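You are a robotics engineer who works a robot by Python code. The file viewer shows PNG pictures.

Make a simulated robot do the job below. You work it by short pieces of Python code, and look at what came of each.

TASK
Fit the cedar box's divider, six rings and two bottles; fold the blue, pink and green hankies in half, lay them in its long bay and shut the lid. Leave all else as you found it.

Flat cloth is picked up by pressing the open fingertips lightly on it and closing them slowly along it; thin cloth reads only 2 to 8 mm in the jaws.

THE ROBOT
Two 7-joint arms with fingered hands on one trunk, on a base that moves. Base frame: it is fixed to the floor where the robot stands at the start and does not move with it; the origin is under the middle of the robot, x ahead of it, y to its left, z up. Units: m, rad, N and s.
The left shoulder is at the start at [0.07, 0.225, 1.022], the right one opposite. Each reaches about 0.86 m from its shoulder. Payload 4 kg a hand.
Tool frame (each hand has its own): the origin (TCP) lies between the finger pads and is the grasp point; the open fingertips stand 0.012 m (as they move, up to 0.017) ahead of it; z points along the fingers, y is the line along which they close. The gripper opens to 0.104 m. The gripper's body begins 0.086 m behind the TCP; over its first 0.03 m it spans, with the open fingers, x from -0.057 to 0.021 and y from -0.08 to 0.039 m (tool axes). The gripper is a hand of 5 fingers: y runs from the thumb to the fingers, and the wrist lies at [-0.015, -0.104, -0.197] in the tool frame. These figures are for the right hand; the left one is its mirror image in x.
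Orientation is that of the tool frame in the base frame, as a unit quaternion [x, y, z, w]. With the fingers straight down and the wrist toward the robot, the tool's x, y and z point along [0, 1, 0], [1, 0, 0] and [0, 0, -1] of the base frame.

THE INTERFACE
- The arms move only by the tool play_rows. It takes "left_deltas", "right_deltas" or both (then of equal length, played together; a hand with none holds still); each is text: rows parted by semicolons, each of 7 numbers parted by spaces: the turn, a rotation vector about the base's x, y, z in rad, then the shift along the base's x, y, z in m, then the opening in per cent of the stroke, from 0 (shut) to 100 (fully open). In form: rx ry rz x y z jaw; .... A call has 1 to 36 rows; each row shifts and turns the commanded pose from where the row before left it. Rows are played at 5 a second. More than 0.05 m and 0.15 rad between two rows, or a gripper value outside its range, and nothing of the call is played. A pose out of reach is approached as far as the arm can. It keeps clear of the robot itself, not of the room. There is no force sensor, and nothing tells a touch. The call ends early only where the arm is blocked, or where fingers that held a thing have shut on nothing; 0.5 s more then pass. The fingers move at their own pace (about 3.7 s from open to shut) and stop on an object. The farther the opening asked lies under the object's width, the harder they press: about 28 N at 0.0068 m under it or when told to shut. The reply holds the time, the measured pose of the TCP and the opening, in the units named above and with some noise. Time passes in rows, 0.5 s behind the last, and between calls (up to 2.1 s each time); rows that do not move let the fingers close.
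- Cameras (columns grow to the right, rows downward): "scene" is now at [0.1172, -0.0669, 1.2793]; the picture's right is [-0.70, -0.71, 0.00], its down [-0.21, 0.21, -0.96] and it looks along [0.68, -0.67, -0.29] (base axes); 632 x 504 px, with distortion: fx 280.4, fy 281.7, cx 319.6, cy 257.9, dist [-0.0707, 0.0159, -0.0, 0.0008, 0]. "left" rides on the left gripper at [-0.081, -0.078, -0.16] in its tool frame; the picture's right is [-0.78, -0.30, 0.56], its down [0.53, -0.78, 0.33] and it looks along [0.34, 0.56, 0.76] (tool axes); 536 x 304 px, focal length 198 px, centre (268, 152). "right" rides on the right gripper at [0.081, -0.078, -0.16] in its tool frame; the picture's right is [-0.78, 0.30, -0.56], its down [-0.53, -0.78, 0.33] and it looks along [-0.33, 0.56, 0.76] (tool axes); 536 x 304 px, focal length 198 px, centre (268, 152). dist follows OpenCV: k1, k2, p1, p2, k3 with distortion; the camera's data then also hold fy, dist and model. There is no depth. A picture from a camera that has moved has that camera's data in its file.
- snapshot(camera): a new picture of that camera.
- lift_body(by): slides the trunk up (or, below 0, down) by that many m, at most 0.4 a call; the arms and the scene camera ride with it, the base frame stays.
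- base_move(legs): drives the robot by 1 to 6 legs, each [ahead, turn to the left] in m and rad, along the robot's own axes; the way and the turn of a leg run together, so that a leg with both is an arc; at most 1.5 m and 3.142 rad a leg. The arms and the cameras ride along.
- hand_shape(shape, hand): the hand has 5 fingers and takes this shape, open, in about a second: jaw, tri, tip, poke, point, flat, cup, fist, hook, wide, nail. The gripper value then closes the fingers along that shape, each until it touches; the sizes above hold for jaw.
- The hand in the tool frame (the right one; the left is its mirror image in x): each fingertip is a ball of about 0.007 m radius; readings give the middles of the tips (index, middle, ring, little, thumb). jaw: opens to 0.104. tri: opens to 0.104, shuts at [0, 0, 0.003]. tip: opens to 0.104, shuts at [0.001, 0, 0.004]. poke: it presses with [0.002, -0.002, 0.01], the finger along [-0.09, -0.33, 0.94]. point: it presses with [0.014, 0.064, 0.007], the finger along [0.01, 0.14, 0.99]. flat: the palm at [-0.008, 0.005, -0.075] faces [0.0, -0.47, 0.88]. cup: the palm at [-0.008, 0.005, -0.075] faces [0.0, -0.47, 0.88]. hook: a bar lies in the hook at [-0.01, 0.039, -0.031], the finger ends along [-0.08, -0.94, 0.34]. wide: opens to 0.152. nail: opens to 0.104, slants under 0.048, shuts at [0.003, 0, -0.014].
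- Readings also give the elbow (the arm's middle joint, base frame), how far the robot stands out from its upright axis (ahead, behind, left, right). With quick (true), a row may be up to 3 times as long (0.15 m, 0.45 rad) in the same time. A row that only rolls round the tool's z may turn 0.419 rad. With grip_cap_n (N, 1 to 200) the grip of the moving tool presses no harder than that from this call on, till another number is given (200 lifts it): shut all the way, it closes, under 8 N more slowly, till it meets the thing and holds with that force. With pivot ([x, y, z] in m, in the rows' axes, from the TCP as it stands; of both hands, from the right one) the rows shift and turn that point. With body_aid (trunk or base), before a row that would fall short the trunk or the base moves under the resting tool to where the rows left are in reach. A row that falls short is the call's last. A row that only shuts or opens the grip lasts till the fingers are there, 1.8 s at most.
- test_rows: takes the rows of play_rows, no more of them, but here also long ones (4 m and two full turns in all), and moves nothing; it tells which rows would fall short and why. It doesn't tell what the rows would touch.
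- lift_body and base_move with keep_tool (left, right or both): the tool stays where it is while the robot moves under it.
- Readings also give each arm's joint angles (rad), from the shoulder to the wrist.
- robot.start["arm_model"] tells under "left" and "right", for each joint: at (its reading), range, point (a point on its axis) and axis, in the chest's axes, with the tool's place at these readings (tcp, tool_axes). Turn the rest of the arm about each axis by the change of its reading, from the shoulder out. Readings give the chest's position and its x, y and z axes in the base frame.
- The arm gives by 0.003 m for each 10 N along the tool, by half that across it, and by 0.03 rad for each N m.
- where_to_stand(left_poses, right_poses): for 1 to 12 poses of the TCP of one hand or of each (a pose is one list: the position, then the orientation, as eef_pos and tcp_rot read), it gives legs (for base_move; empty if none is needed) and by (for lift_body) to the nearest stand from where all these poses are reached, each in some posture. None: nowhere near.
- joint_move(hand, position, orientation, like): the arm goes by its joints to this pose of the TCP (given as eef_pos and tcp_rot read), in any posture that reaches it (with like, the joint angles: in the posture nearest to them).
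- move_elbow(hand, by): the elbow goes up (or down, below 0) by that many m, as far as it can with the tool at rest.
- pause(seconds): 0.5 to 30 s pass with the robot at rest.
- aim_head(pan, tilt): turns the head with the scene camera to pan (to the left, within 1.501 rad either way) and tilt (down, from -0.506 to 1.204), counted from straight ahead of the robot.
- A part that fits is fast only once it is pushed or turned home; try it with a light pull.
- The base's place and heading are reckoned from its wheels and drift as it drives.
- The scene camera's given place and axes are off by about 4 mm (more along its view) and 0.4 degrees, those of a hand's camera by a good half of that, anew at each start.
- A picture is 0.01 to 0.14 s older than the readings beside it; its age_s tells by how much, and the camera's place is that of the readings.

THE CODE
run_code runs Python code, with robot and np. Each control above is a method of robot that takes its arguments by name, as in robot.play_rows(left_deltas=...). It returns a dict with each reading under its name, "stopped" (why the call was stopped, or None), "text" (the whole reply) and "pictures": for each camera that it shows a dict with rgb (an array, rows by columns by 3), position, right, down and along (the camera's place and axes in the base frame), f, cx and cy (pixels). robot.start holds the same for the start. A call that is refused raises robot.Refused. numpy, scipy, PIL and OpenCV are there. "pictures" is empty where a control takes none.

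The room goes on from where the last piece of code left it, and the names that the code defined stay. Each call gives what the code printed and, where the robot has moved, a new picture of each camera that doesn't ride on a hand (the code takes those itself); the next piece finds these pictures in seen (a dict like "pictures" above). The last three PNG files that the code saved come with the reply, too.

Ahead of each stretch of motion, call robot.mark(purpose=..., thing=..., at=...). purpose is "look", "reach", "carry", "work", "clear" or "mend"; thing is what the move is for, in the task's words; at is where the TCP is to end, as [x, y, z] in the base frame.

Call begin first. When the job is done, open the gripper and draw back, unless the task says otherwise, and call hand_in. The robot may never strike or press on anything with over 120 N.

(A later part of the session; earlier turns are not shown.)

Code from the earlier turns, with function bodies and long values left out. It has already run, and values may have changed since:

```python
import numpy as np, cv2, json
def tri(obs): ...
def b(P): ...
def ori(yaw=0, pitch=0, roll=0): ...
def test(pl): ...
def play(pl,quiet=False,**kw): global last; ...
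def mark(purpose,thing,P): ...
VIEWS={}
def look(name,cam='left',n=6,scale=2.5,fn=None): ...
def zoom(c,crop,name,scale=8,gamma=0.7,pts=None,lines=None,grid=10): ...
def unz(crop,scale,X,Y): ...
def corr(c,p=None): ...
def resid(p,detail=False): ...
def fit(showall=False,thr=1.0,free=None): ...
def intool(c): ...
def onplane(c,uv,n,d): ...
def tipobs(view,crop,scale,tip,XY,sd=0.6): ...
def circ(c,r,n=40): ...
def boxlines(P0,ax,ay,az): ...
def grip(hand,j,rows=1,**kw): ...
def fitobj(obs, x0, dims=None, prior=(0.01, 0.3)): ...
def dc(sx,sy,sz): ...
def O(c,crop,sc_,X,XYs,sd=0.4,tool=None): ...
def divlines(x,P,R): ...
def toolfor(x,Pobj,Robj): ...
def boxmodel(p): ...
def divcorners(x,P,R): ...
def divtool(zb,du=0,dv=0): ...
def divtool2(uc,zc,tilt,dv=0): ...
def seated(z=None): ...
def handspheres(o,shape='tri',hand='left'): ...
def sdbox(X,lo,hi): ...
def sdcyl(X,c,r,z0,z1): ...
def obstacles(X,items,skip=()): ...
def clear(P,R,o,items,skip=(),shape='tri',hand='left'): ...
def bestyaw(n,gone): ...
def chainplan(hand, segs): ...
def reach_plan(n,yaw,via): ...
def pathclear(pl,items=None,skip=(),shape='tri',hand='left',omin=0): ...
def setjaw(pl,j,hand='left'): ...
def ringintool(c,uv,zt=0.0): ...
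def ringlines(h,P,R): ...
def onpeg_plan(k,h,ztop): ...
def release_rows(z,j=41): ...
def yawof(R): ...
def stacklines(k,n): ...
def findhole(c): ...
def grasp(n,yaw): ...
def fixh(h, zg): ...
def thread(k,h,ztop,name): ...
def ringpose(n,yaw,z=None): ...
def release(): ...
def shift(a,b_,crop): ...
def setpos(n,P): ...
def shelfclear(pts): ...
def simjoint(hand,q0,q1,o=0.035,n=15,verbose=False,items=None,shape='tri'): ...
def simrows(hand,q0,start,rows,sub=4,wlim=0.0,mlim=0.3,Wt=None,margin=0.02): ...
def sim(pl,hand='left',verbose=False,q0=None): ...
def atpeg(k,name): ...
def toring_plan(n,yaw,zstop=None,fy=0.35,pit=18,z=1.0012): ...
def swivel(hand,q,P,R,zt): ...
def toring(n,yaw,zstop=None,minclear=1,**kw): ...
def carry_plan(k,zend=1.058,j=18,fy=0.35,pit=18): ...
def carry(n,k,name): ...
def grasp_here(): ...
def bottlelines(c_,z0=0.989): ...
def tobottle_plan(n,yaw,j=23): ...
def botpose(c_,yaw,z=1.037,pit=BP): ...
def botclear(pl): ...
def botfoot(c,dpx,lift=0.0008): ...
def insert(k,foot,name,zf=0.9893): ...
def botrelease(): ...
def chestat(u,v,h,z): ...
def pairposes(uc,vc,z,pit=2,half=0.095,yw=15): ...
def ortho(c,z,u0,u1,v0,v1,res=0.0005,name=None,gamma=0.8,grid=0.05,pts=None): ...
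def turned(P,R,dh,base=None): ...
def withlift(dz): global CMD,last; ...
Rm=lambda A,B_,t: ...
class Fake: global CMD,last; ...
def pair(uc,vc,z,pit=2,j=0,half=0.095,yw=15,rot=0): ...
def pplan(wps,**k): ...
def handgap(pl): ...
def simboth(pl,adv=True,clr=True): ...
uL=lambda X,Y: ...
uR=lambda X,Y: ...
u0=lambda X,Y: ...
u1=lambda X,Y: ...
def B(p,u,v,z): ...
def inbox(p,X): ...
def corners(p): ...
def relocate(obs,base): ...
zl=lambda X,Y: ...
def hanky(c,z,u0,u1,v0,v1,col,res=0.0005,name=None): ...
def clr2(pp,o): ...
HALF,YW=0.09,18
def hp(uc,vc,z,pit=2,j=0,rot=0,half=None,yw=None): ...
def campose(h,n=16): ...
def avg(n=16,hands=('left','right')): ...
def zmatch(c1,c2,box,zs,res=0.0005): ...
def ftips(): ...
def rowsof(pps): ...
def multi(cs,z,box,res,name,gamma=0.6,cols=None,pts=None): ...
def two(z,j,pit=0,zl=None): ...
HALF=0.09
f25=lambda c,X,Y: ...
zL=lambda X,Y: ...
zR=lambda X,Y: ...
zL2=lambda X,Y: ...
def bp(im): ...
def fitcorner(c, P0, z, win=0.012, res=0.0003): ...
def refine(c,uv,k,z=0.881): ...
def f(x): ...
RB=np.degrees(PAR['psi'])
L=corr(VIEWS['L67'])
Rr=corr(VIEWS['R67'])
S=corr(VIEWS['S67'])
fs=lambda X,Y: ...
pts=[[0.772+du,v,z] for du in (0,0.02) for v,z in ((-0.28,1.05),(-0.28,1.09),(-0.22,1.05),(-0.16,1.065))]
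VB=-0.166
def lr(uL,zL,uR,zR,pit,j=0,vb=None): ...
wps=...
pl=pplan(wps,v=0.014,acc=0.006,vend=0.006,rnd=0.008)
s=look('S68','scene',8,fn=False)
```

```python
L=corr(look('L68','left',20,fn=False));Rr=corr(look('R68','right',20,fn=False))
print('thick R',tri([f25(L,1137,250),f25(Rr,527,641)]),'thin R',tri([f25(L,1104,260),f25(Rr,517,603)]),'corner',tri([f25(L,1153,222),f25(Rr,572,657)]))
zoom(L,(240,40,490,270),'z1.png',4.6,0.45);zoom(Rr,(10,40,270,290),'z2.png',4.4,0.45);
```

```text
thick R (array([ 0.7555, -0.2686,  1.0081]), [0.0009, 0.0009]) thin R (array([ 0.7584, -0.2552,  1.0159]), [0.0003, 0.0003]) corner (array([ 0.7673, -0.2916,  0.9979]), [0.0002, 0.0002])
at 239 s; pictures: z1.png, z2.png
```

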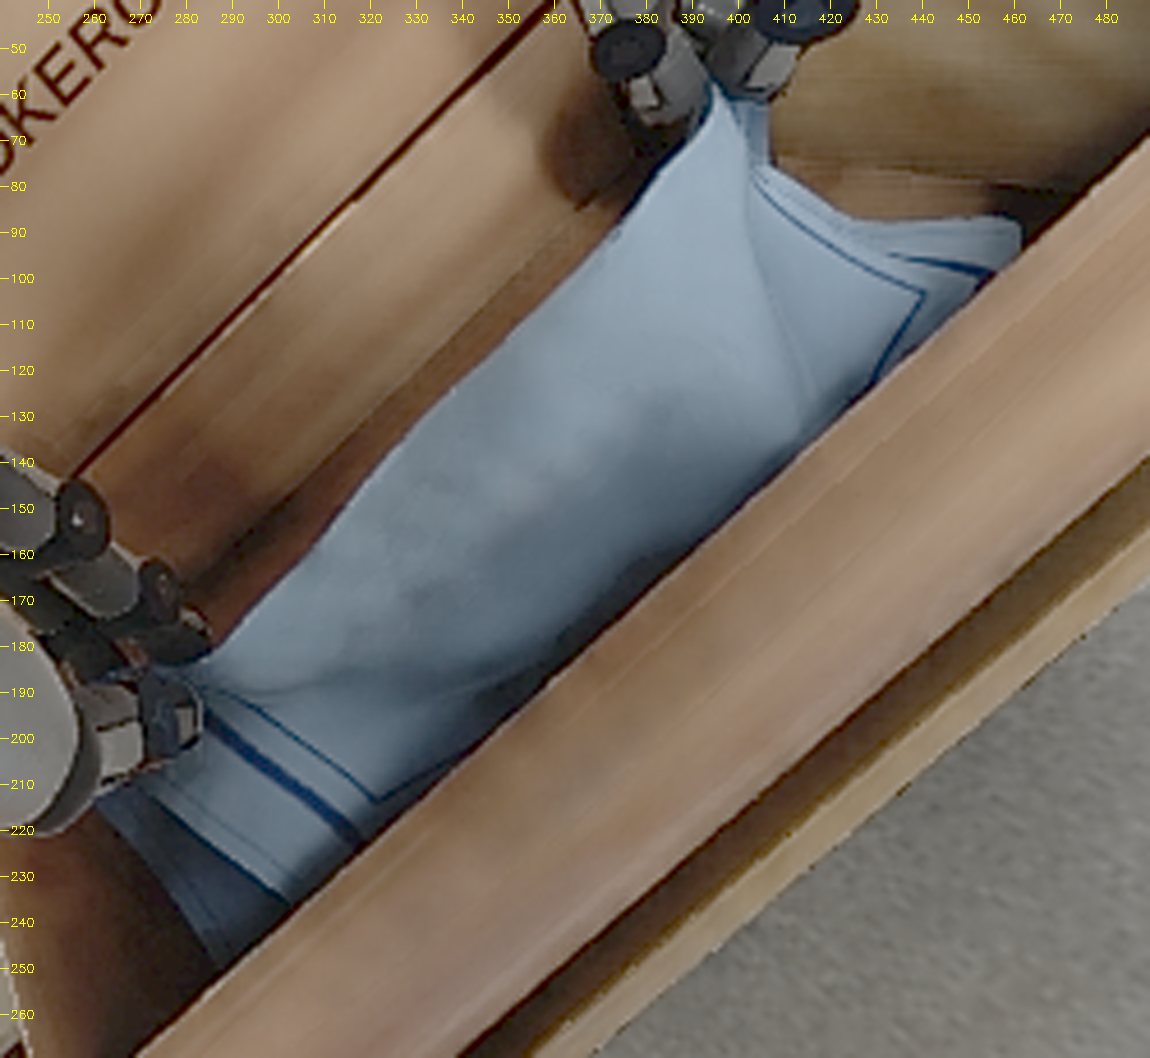

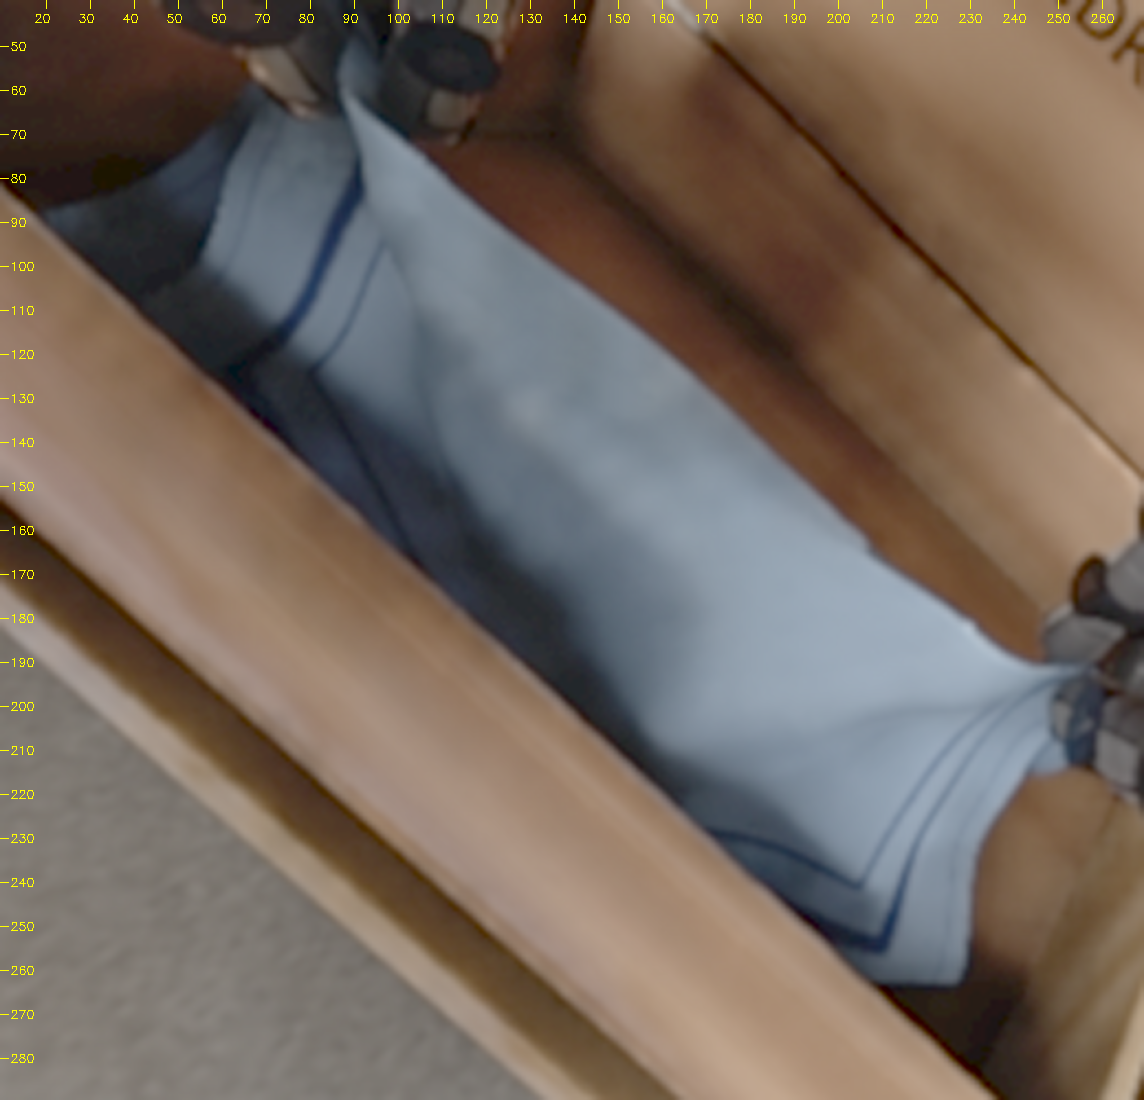

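```python
VB=-0.164
wps=[lr(0.815,1.05,0.828,1.05,22),lr(0.846,1.018,0.851,1.018,25)]
pl=pplan(wps,v=0.014,acc=0.006,vend=0.005,rnd=0.012)
with Fake(): simboth(pl)
print(clr2(lr(0.846,1.018,0.851,1.018,25),0.025))
o=play(pl);ftips()
c=look('L69','left',12,fn=False);r=look('R69','right',12,fn=False)
L=corr(c);Rr=corr(r)
zoom(L,(200,20,536,304),'z1.png',3.6,0.5);zoom(Rr,(0,20,336,304),'z2.png',3.6,0.5);
multi([L,Rr],0.994,(0.70,0.91,-0.33,0.0),0.0005,'oo.png',0.5)
```

```text
sim left: end q [ 0.61  0.21 -0.94  1.44 -0.23 -0.9   0.98] elbow [0.51 0.26 1.14] zmax 1.14 zmin 1.14 err 0.0001 margin 0.61 (j2 row 7) shelf 0.190 dq 0.06
clearance [('left', (6, 7)), ('back', (19, 7)), ('lid', (26, 7)), ('front', (29, 0))] of 8
sim right: end q [ 0.51  0.39 -0.44  1.33  0.83 -0.61 -0.33] elbow [ 0.38 -0.35  1.14] zmax 1.15 zmin 1.14 err 0.0002 margin 0.79 (j2 row 7) shelf 0.179 dq 0.05
clearance [('divider', (5, 7)), ('back', (13, 7)), ('lid', (20, 7)), ('front', (34, 7))] of 8
handgap 0.054 rows 8
[[('left', 6), ('back', 11), ('floor', 11), ('lid', 18)], [('back', 5), ('divider', 5), ('floor', 11), ('lid', 12)]]
t=240.8 left: P [ 0.8463 -0.0739  1.018 ] err mm [0.3 0.1 0. ] rot err deg [-0.1  0.2  0.2] w 0.0 elbow [0.513 0.256 1.14 ] q [0.613, 0.213, -0.941, 1.442, -0.225, -0.908, 0.986] chest z 1.3999
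t=240.8 right: P [ 0.8516 -0.2535  1.0183] err mm [0.6 0.4 0.3] rot err deg [ 0.1 -0.4 -0.1] w 0.0 elbow [ 0.376 -0.353  1.14 ] q [0.51, 0.393, -0.443, 1.328, 0.827, -0.602, -0.325] chest z 1.3999
left tips z [1.0157 1.014  1.0107] tool mm [[-10.8, 3.0, 3.9], [9.0, 2.3, 5.4], [-0.7, -9.0, 3.9]]
right tips z [1.0152 1.0149 1.0105] tool mm [[8.7, -1.1, 2.9], [-9.0, -4.7, 1.5], [-0.3, -13.2, 2.4]]
at 241 s; pictures: scene, z1.png, z2.png, oo.png
```

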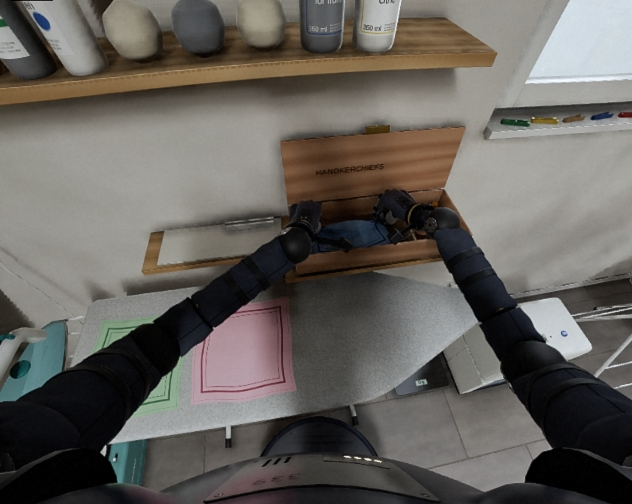

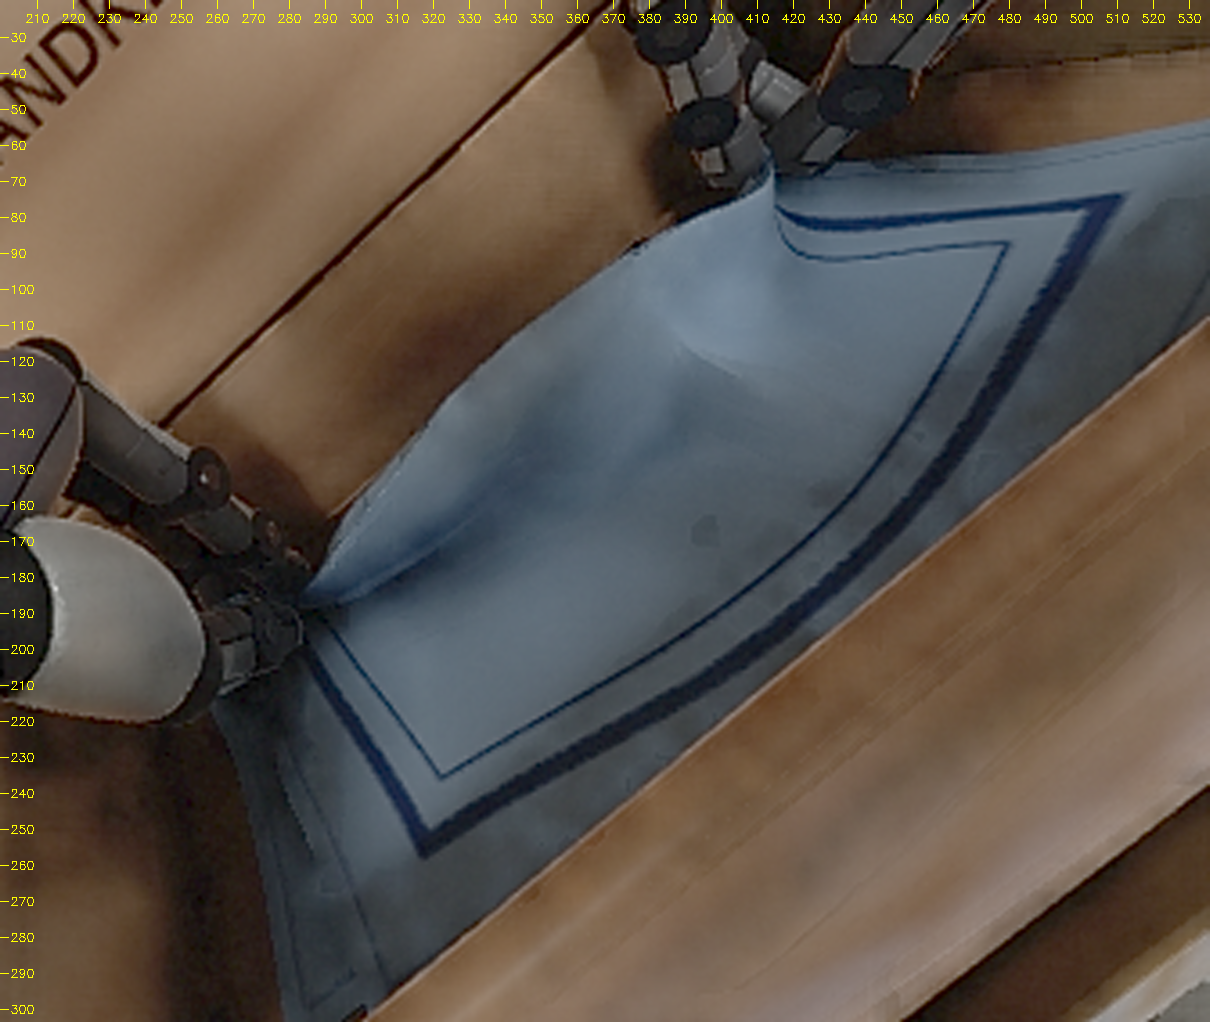

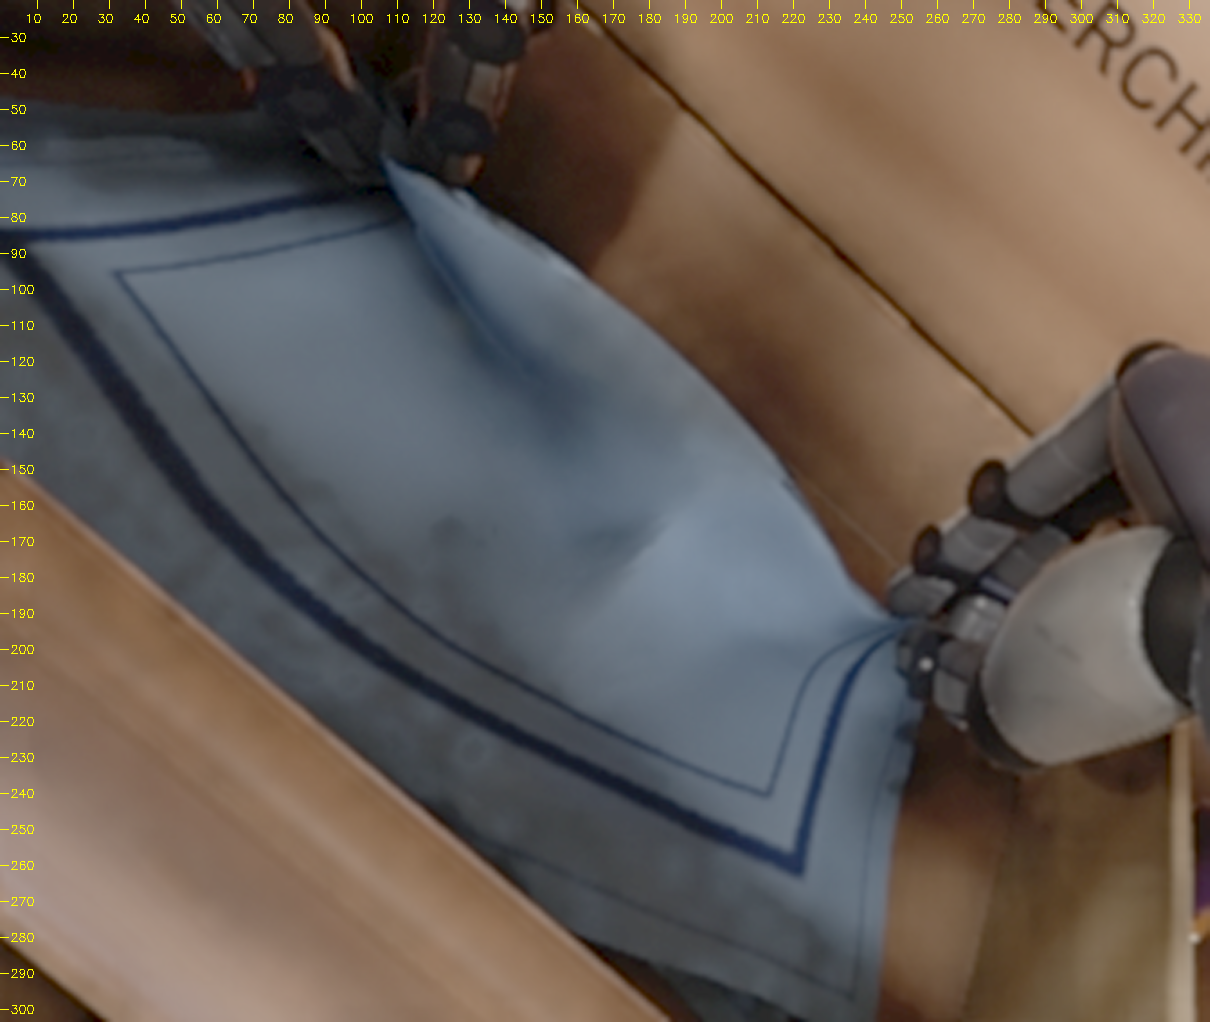

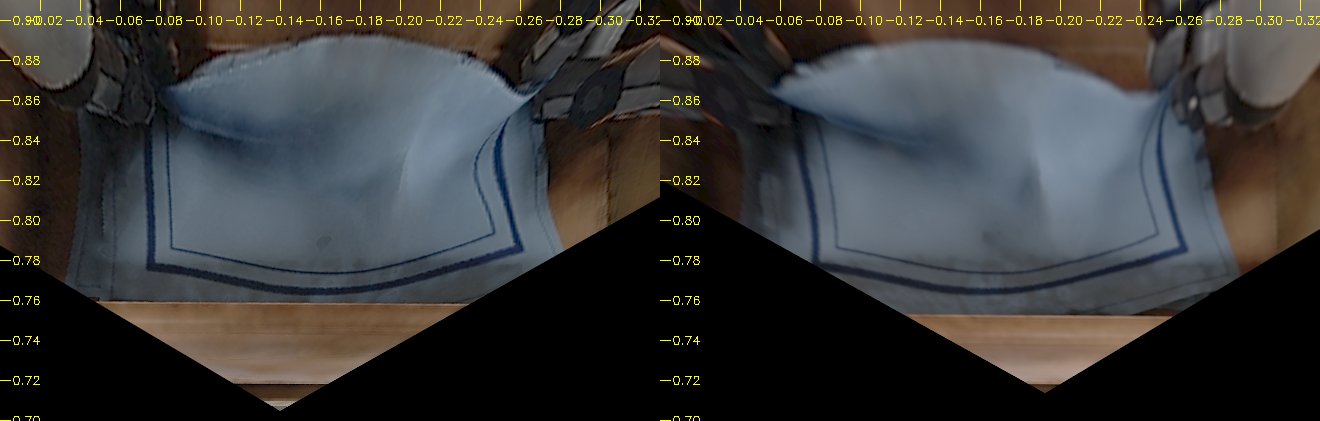

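```python
seq=[lr(0.846,1.018,0.851,1.018,25,22)]*3+[lr(0.847,1.02,0.851,1.02,25,22)]
pl1=rowsof(seq)
with Fake(cmd={h:pl1[h][-1] for h in pl1}):
    pl2=pplan([lr(0.852,1.045,0.852,1.045,25,24),lr(0.835,1.085,0.835,1.085,20,36),lr(0.80,1.11,0.80,1.11,14,46)],v=0.025,acc=0.006,rnd=0.015)
pl={h:pl1[h]+pl2[h] for h in pl1}
with Fake(): simboth(pl)
mark('clear','blue hanky',pl['left'][-1][0])
o=play(pl,grip_cap_n=200);ftips()
c=look('L70','left',12,fn=False);r=look('R70','right',12,fn=False);s=look('S70','scene',8,fn=False)
L=corr(c);Rr=corr(r)
zoom(L,(200,20,536,304),'z1.png',3.6,0.5);zoom(Rr,(0,20,336,304),'z2.png',3.6,0.5);
multi([L,Rr],0.994,(0.70,0.91,-0.33,0.0),0.0005,'oo.png',0.5)
```

```text
sim left: end q [ 0.74  0.22 -0.9   1.71  0.09 -1.36  0.81] elbow [0.54 0.25 1.17] zmax 1.17 zmin 1.14 err 0.0001 margin 0.62 (j2 row 0) shelf 0.132 dq 0.10
clearance [('left', (6, 0)), ('back', (9, 5)), ('lid', (16, 5)), ('front', (34, 0))] of 12
sim right: end q [ 0.58  0.49 -0.42  1.67  0.72 -1.1  -0.03] elbow [ 0.38 -0.38  1.16] zmax 1.16 zmin 1.14 err 0.0002 margin 0.80 (j2 row 0) shelf 0.132 dq 0.11
clearance [('divider', (5, 0)), ('back', (6, 3)), ('lid', (13, 4)), ('front', (34, 0))] of 12
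handgap 0.047 rows 12
t=244.2 left: P [ 0.8001 -0.0741  1.1102] err mm [ 0.1 -0.1  0.2] rot err deg [-0.3  0.   0.3] w 0.046 elbow [0.543 0.252 1.168] q [0.735, 0.216, -0.897, 1.712, 0.084, -1.361, 0.817] chest z 1.4007
t=244.2 right: P [ 0.8003 -0.2536  1.1102] err mm [0.3 0.4 0.2] rot err deg [ 0.1 -0.3 -0.2] w 0.0462 elbow [ 0.381 -0.383  1.163] q [0.574, 0.489, -0.414, 1.67, 0.712, -1.1, -0.026] chest z 1.4007
left tips z [1.1133 1.1135 1.0996] tool mm [[-8.7, 29.9, 4.3], [7.9, 30.9, 4.3], [0.1, -31.9, 2.9]]
right tips z [1.1133 1.1145 1.0996] tool mm [[9.0, 30.1, 4.5], [-7.7, 31.4, 3.6], [-0.1, -31.5, 2.9]]
at 244 s; pictures: scene, z1.png, z2.png, oo.png
```

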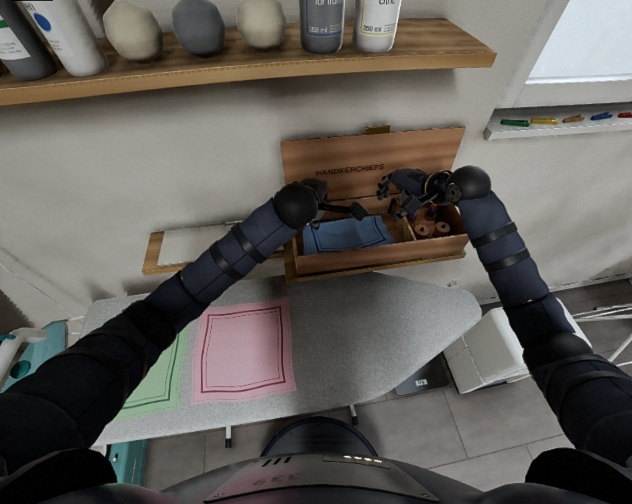

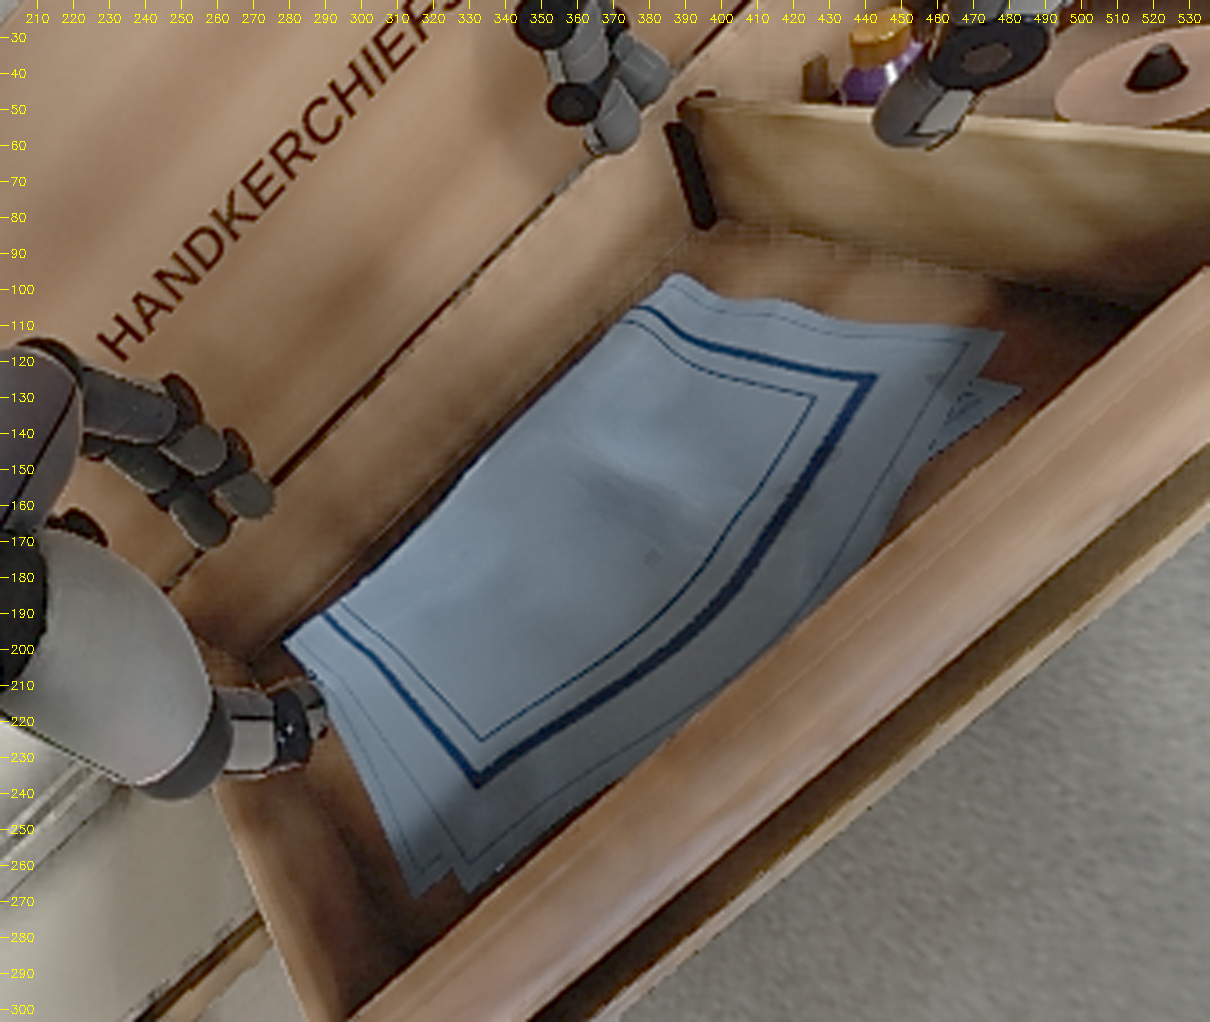

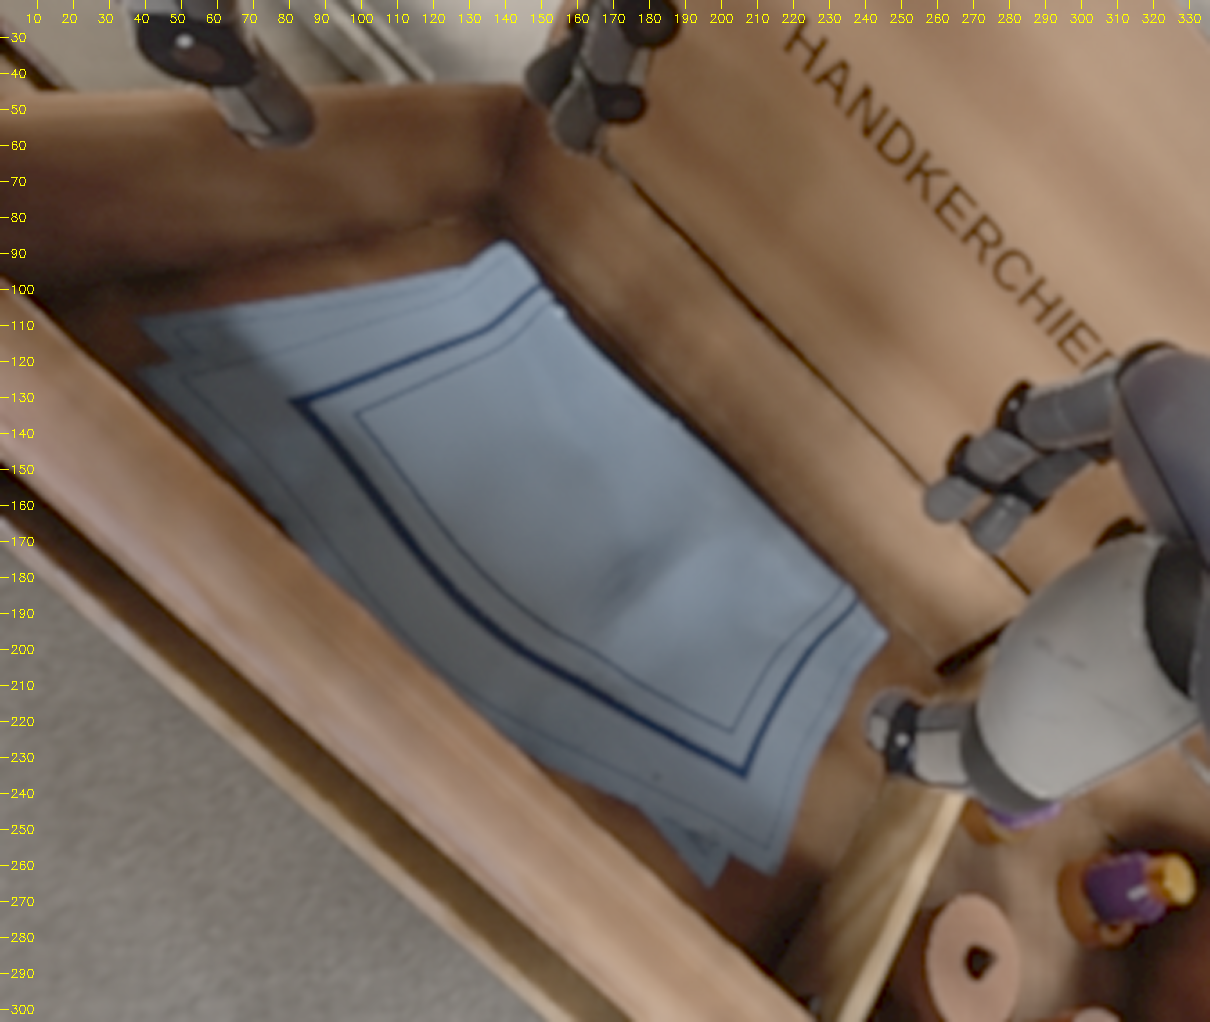

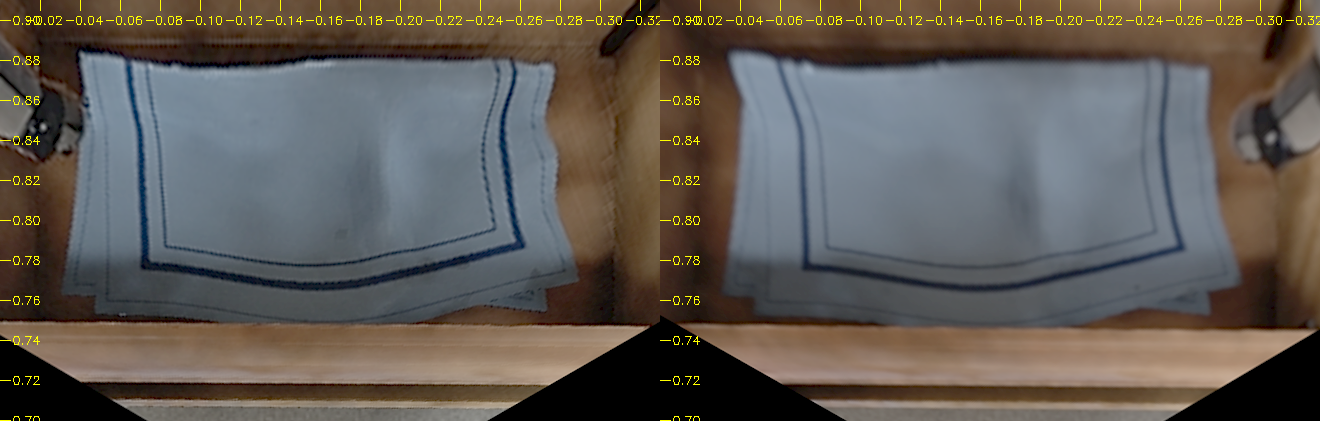

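```python
S=corr(look('S70','scene',20,fn=False))
ortho(S,0.881,0.43,0.76,-0.02,0.33,0.0004,'o1.png',0.8,0.02)
multi([corr(VIEWS['S56']) if 'S56' in VIEWS else corr(VIEWS['S55']),corr(VIEWS['L55']),corr(VIEWS['R55'])],0.881,(0.43,0.76,-0.02,0.33),0.0007,'oo.png')
m,us,vs=hanky(S,0.881,0.43,0.76,-0.02,0.33,'pink')
for v in (0.04,0.06,0.10,0.15,0.20,0.24,0.26):
    i=np.abs(vs-v).argmin();x=us[m[:,i]>0];print(' v',v,round(x.min(),4),round(x.max(),4),round((x.min()+x.max())/2,4))
for u in (0.49,0.55,0.59,0.63,0.70):
    i=np.abs(us-u).argmin();x=vs[m[i]>0];print(' u',u,round(x.min(),4),round(x.max(),4),round((x.min()+x.max())/2,4))
```

```text
v 0.04 0.4665 0.76 0.6133
 v 0.06 0.4675 0.76 0.6138
 v 0.1 0.468 0.716 0.592
 v 0.15 0.4665 0.717 0.5918
 v 0.2 0.471 0.7175 0.5943
 v 0.24 0.477 0.7205 0.5988
 v 0.26 0.4775 0.7285 0.603
 u 0.49 0.035 0.279 0.157
 u 0.55 0.0345 0.282 0.1582
 u 0.59 0.03 0.2835 0.1567
 u 0.63 0.0265 0.28 0.1532
 u 0.7 0.0225 0.278 0.1502
at 244 s; pictures: o1.png, oo.png
```

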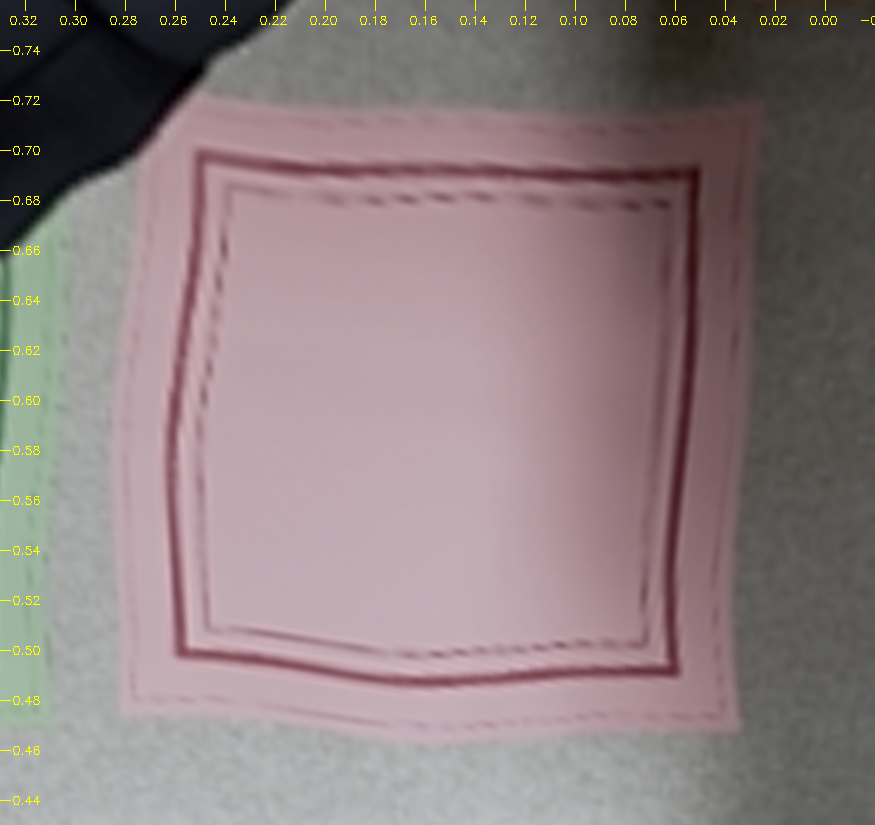

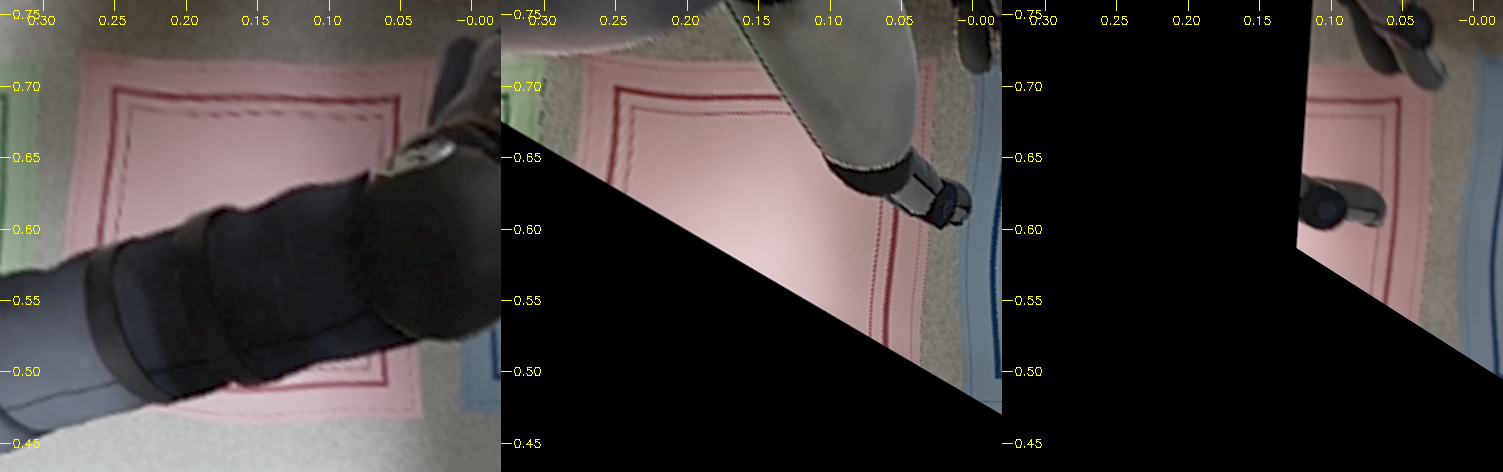

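```python
G=(0.5945,0.158);ROT=-2.0;J=48
def reachplan():
    return pplan([hp(0.70,-0.10,1.10,10,J,-1),hp(0.625,0.06,1.01,3,J,ROT),hp(*G,0.94,0,J,ROT),hp(*G,0.8897,0,J,ROT)],v=0.04,acc=0.012,vend=0.003,rnd=0.03)
def liftplan():
    return pplan([hp(*G,0.93,0,0,ROT),hp(0.605,0.13,1.0,4,0,ROT),hp(0.635,-0.03,1.10,14,0,-1),hp(0.70,-0.15,1.175,26,0,RB),hp(0.765,VB,1.175,26,0,RB)],v=0.03,acc=0.005,vend=0.006,rnd=0.03)
with Fake():
    pl=reachplan();simboth(pl);print([round(r[0][2],4) for r in pl['left']][-8:])
    simboth(liftplan())
test(reachplan());
```

```text
sim left: end q [-0.14  1.1  -0.75  2.02  0.03 -0.68  1.07] elbow [0.35 0.52 1.24] zmax 1.26 zmin 1.14 err 0.0002 margin 0.21 (j4 row 8) shelf 0.138 dq 0.12
clearance [('front', (29, 4)), ('left', (29, 4)), ('lid', (63, 0)), ('back', (83, 0))] of 20
sim right: end q [ 0.12  0.01 -1.    1.62 -0.25 -1.13  0.62] elbow [ 0.29 -0.2   1.07] zmax 1.16 zmin 1.07 err 0.0002 margin 0.41 (j4 row 5) shelf 0.138 dq 0.12
clearance [('front', (16, 6)), ('left', (40, 8)), ('lid', (62, 0)), ('divider', (63, 0))] of 20
handgap 0.023 rows 20
[np.float64(0.9576), np.float64(0.9445), np.float64(0.9311), np.float64(0.9185), np.float64(0.9073), np.float64(0.8986), np.float64(0.8927), np.float64(0.8897)]
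sim left: end q [ 0.67  0.23 -0.9   1.97 -0.11 -1.43  0.83] elbow [0.53 0.26 1.15] zmax 1.28 zmin 1.13 err 0.0002 margin 0.07 (j4 row 10) shelf 0.157 dq 0.10
clearance [('front', (87, 14)), ('left', (87, 14)), ('lid', (123, 22)), ('wall', (141, 22))] of 23
sim right: end q [ 0.46  0.64 -0.35  1.95  0.74 -0.98  0.1 ] elbow [ 0.34 -0.42  1.17] zmax 1.17 zmin 1.07 err 0.0002 margin 0.21 (j4 row 13) shelf 0.158 dq 0.08
clearance [('front', (71, 8)), ('left', (71, 8)), ('divider', (123, 22)), ('lid', (123, 22))] of 23
handgap 0.023 rows 23
20 rows: every row is in reach
left fingertips at the last pose, as now bent (base frame): [[0.663, 0.026, 0.886], [0.675, 0.039, 0.886], [0.655, 0.075, 0.945], [0.662, 0.086, 0.951], [0.621, 0.07, 0.887]]
right fingertips at the last pose, as now bent (base frame): [[0.614, -0.11, 0.886], [0.615, -0.127, 0.886], [0.576, -0.142, 0.946], [0.574, -0.154, 0.952], [0.552, -0.117, 0.887]]
at 244 s; pictures: scene
```

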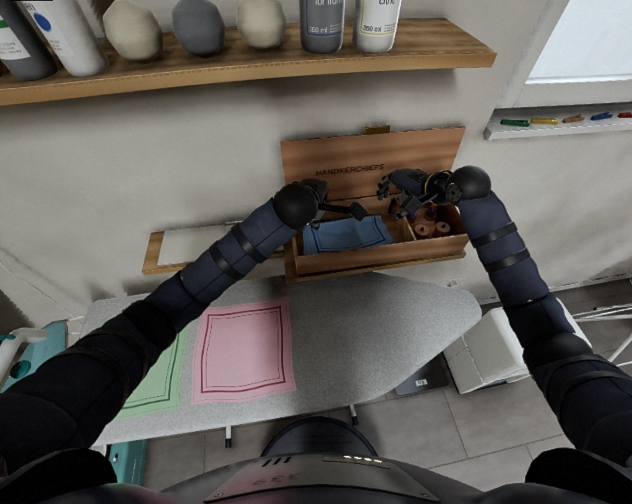

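```python
pl=pplan([hp(0.68,-0.10,1.10,10,J,-1),hp(0.612,0.06,1.01,3,J,ROT),hp(*G,0.94,0,J,ROT),hp(*G,0.8897,0,J,ROT)],v=0.04,acc=0.012,vend=0.003,rnd=0.03)
with Fake(): simboth(pl)
mark('reach','pink hanky',pl['left'][-1][0])
o=play(pl,grip_cap_n=5);ftips()
c=look('L71','left',8,fn=False);r=look('R71','right',8,fn=False)
multi([corr(c),corr(r)],0.881,(0.45,0.73,0.01,0.30),0.0004,'oo.png')
```

```text
sim left: end q [-0.13  1.11 -0.77  2.02  0.02 -0.68  1.09] elbow [0.35 0.52 1.24] zmax 1.26 zmin 1.14 err 0.0002 margin 0.17 (j4 row 8) shelf 0.139 dq 0.13
clearance [('front', (35, 5)), ('left', (35, 5)), ('lid', (63, 0)), ('back', (83, 0))] of 20
sim right: end q [ 0.12  0.01 -1.    1.62 -0.25 -1.13  0.62] elbow [ 0.28 -0.2   1.07] zmax 1.16 zmin 1.07 err 0.0002 margin 0.35 (j4 row 5) shelf 0.139 dq 0.13
clearance [('front', (30, 6)), ('left', (52, 9)), ('divider', (63, 0)), ('lid', (63, 0))] of 20
handgap 0.023 rows 20
t=248.7 left: P [0.5977 0.2481 0.8917] err mm [0.  0.2 2. ] rot err deg [-0.2 -0.4 -0.2] w 0.0486 elbow [0.35  0.522 1.24 ] q [-0.14, 1.107, -0.757, 2.021, 0.017, -0.668, 1.08] chest z 1.401
t=248.7 right: P [0.5914 0.0691 0.8916] err mm [0.  1.1 1.9] rot err deg [ 0.2 -0.5 -0.1] w 0.0484 elbow [ 0.29  -0.21   1.075] q [0.14, 0.026, -1.026, 1.625, -0.246, -1.133, 0.653] chest z 1.401
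left tips z [0.8873 0.8874 0.8887] tool mm [[-9.2, 31.5, 4.7], [9.3, 31.0, 4.5], [0.1, -33.5, 2.7]]
right tips z [0.888  0.8877 0.8882] tool mm [[9.4, 31.4, 3.9], [-8.0, 31.8, 4.2], [-1.7, -32.7, 3.1]]
at 249 s; pictures: scene, oo.png
```

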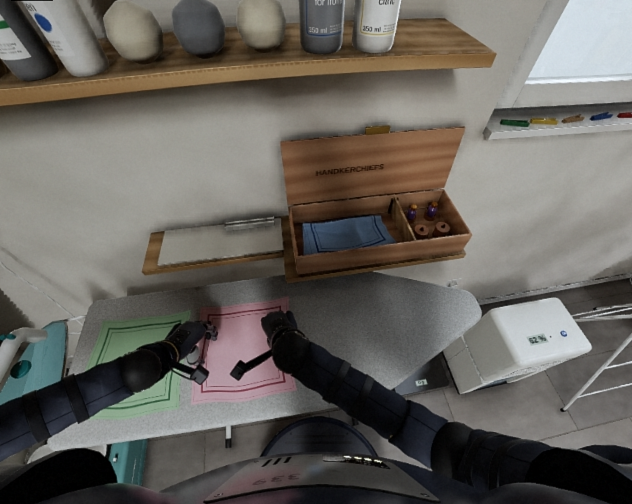

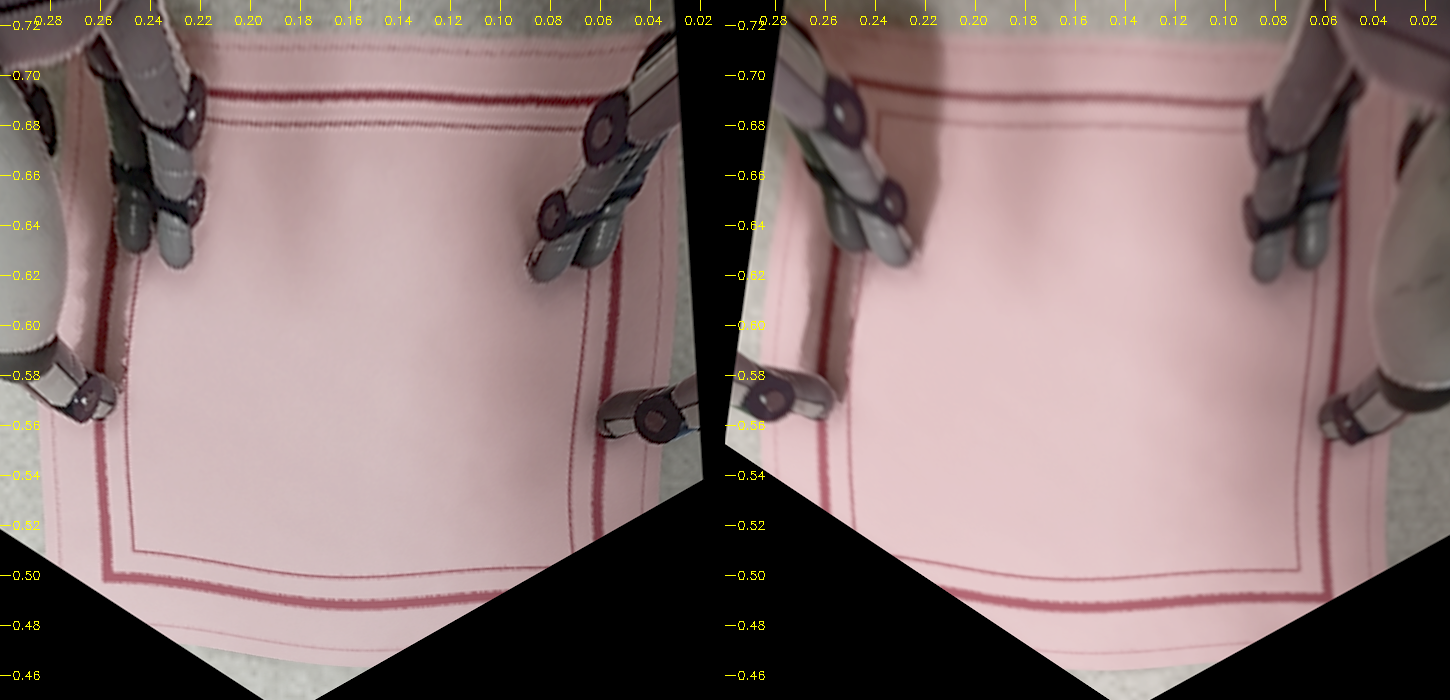

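```python
zs_=[0.8898,0.8899,0.8900,0.8901,0.8902,0.8904,0.8906,0.8908,0.8909,0.891,0.891]
pl=rowsof([hp(*G,z,0,0,ROT) for z in zs_])
mark('work','pink hanky',pl['left'][-1][0])
o=play(pl,grip_cap_n=5);ftips()
c=look('L72','left',8);r=look('R72','right',8)
multi([corr(c),corr(r)],0.881,(0.45,0.73,0.01,0.30),0.0004,'oo.png')
```

```text
t=253.0 left: P [0.5976 0.2476 0.8928] err mm [-0.  -0.3  1.8] rot err deg [-0.2 -0.1  0.3] w 0.0 elbow [0.351 0.522 1.24 ] q [-0.14, 1.107, -0.757, 2.028, 0.024, -0.679, 1.082] chest z 1.4008
t=253.0 right: P [0.5911 0.0686 0.8922] err mm [-0.2  0.6  1.2] rot err deg [ 0.2 -0.5 -0.1] w 0.0 elbow [ 0.29  -0.21   1.075] q [0.14, 0.028, -1.026, 1.63, -0.246, -1.134, 0.653] chest z 1.4008
left tips z [0.8897 0.8882 0.8885] tool mm [[-8.7, 0.0, 3.1], [8.1, 0.0, 4.6], [-0.5, -11.6, 4.3]]
right tips z [0.8896 0.8899 0.8895] tool mm [[9.1, -0.1, 2.6], [-8.8, 0.4, 2.3], [-0.6, -13.0, 2.6]]
at 253 s; pictures: scene, L72.png, R72.png, oo.png
```

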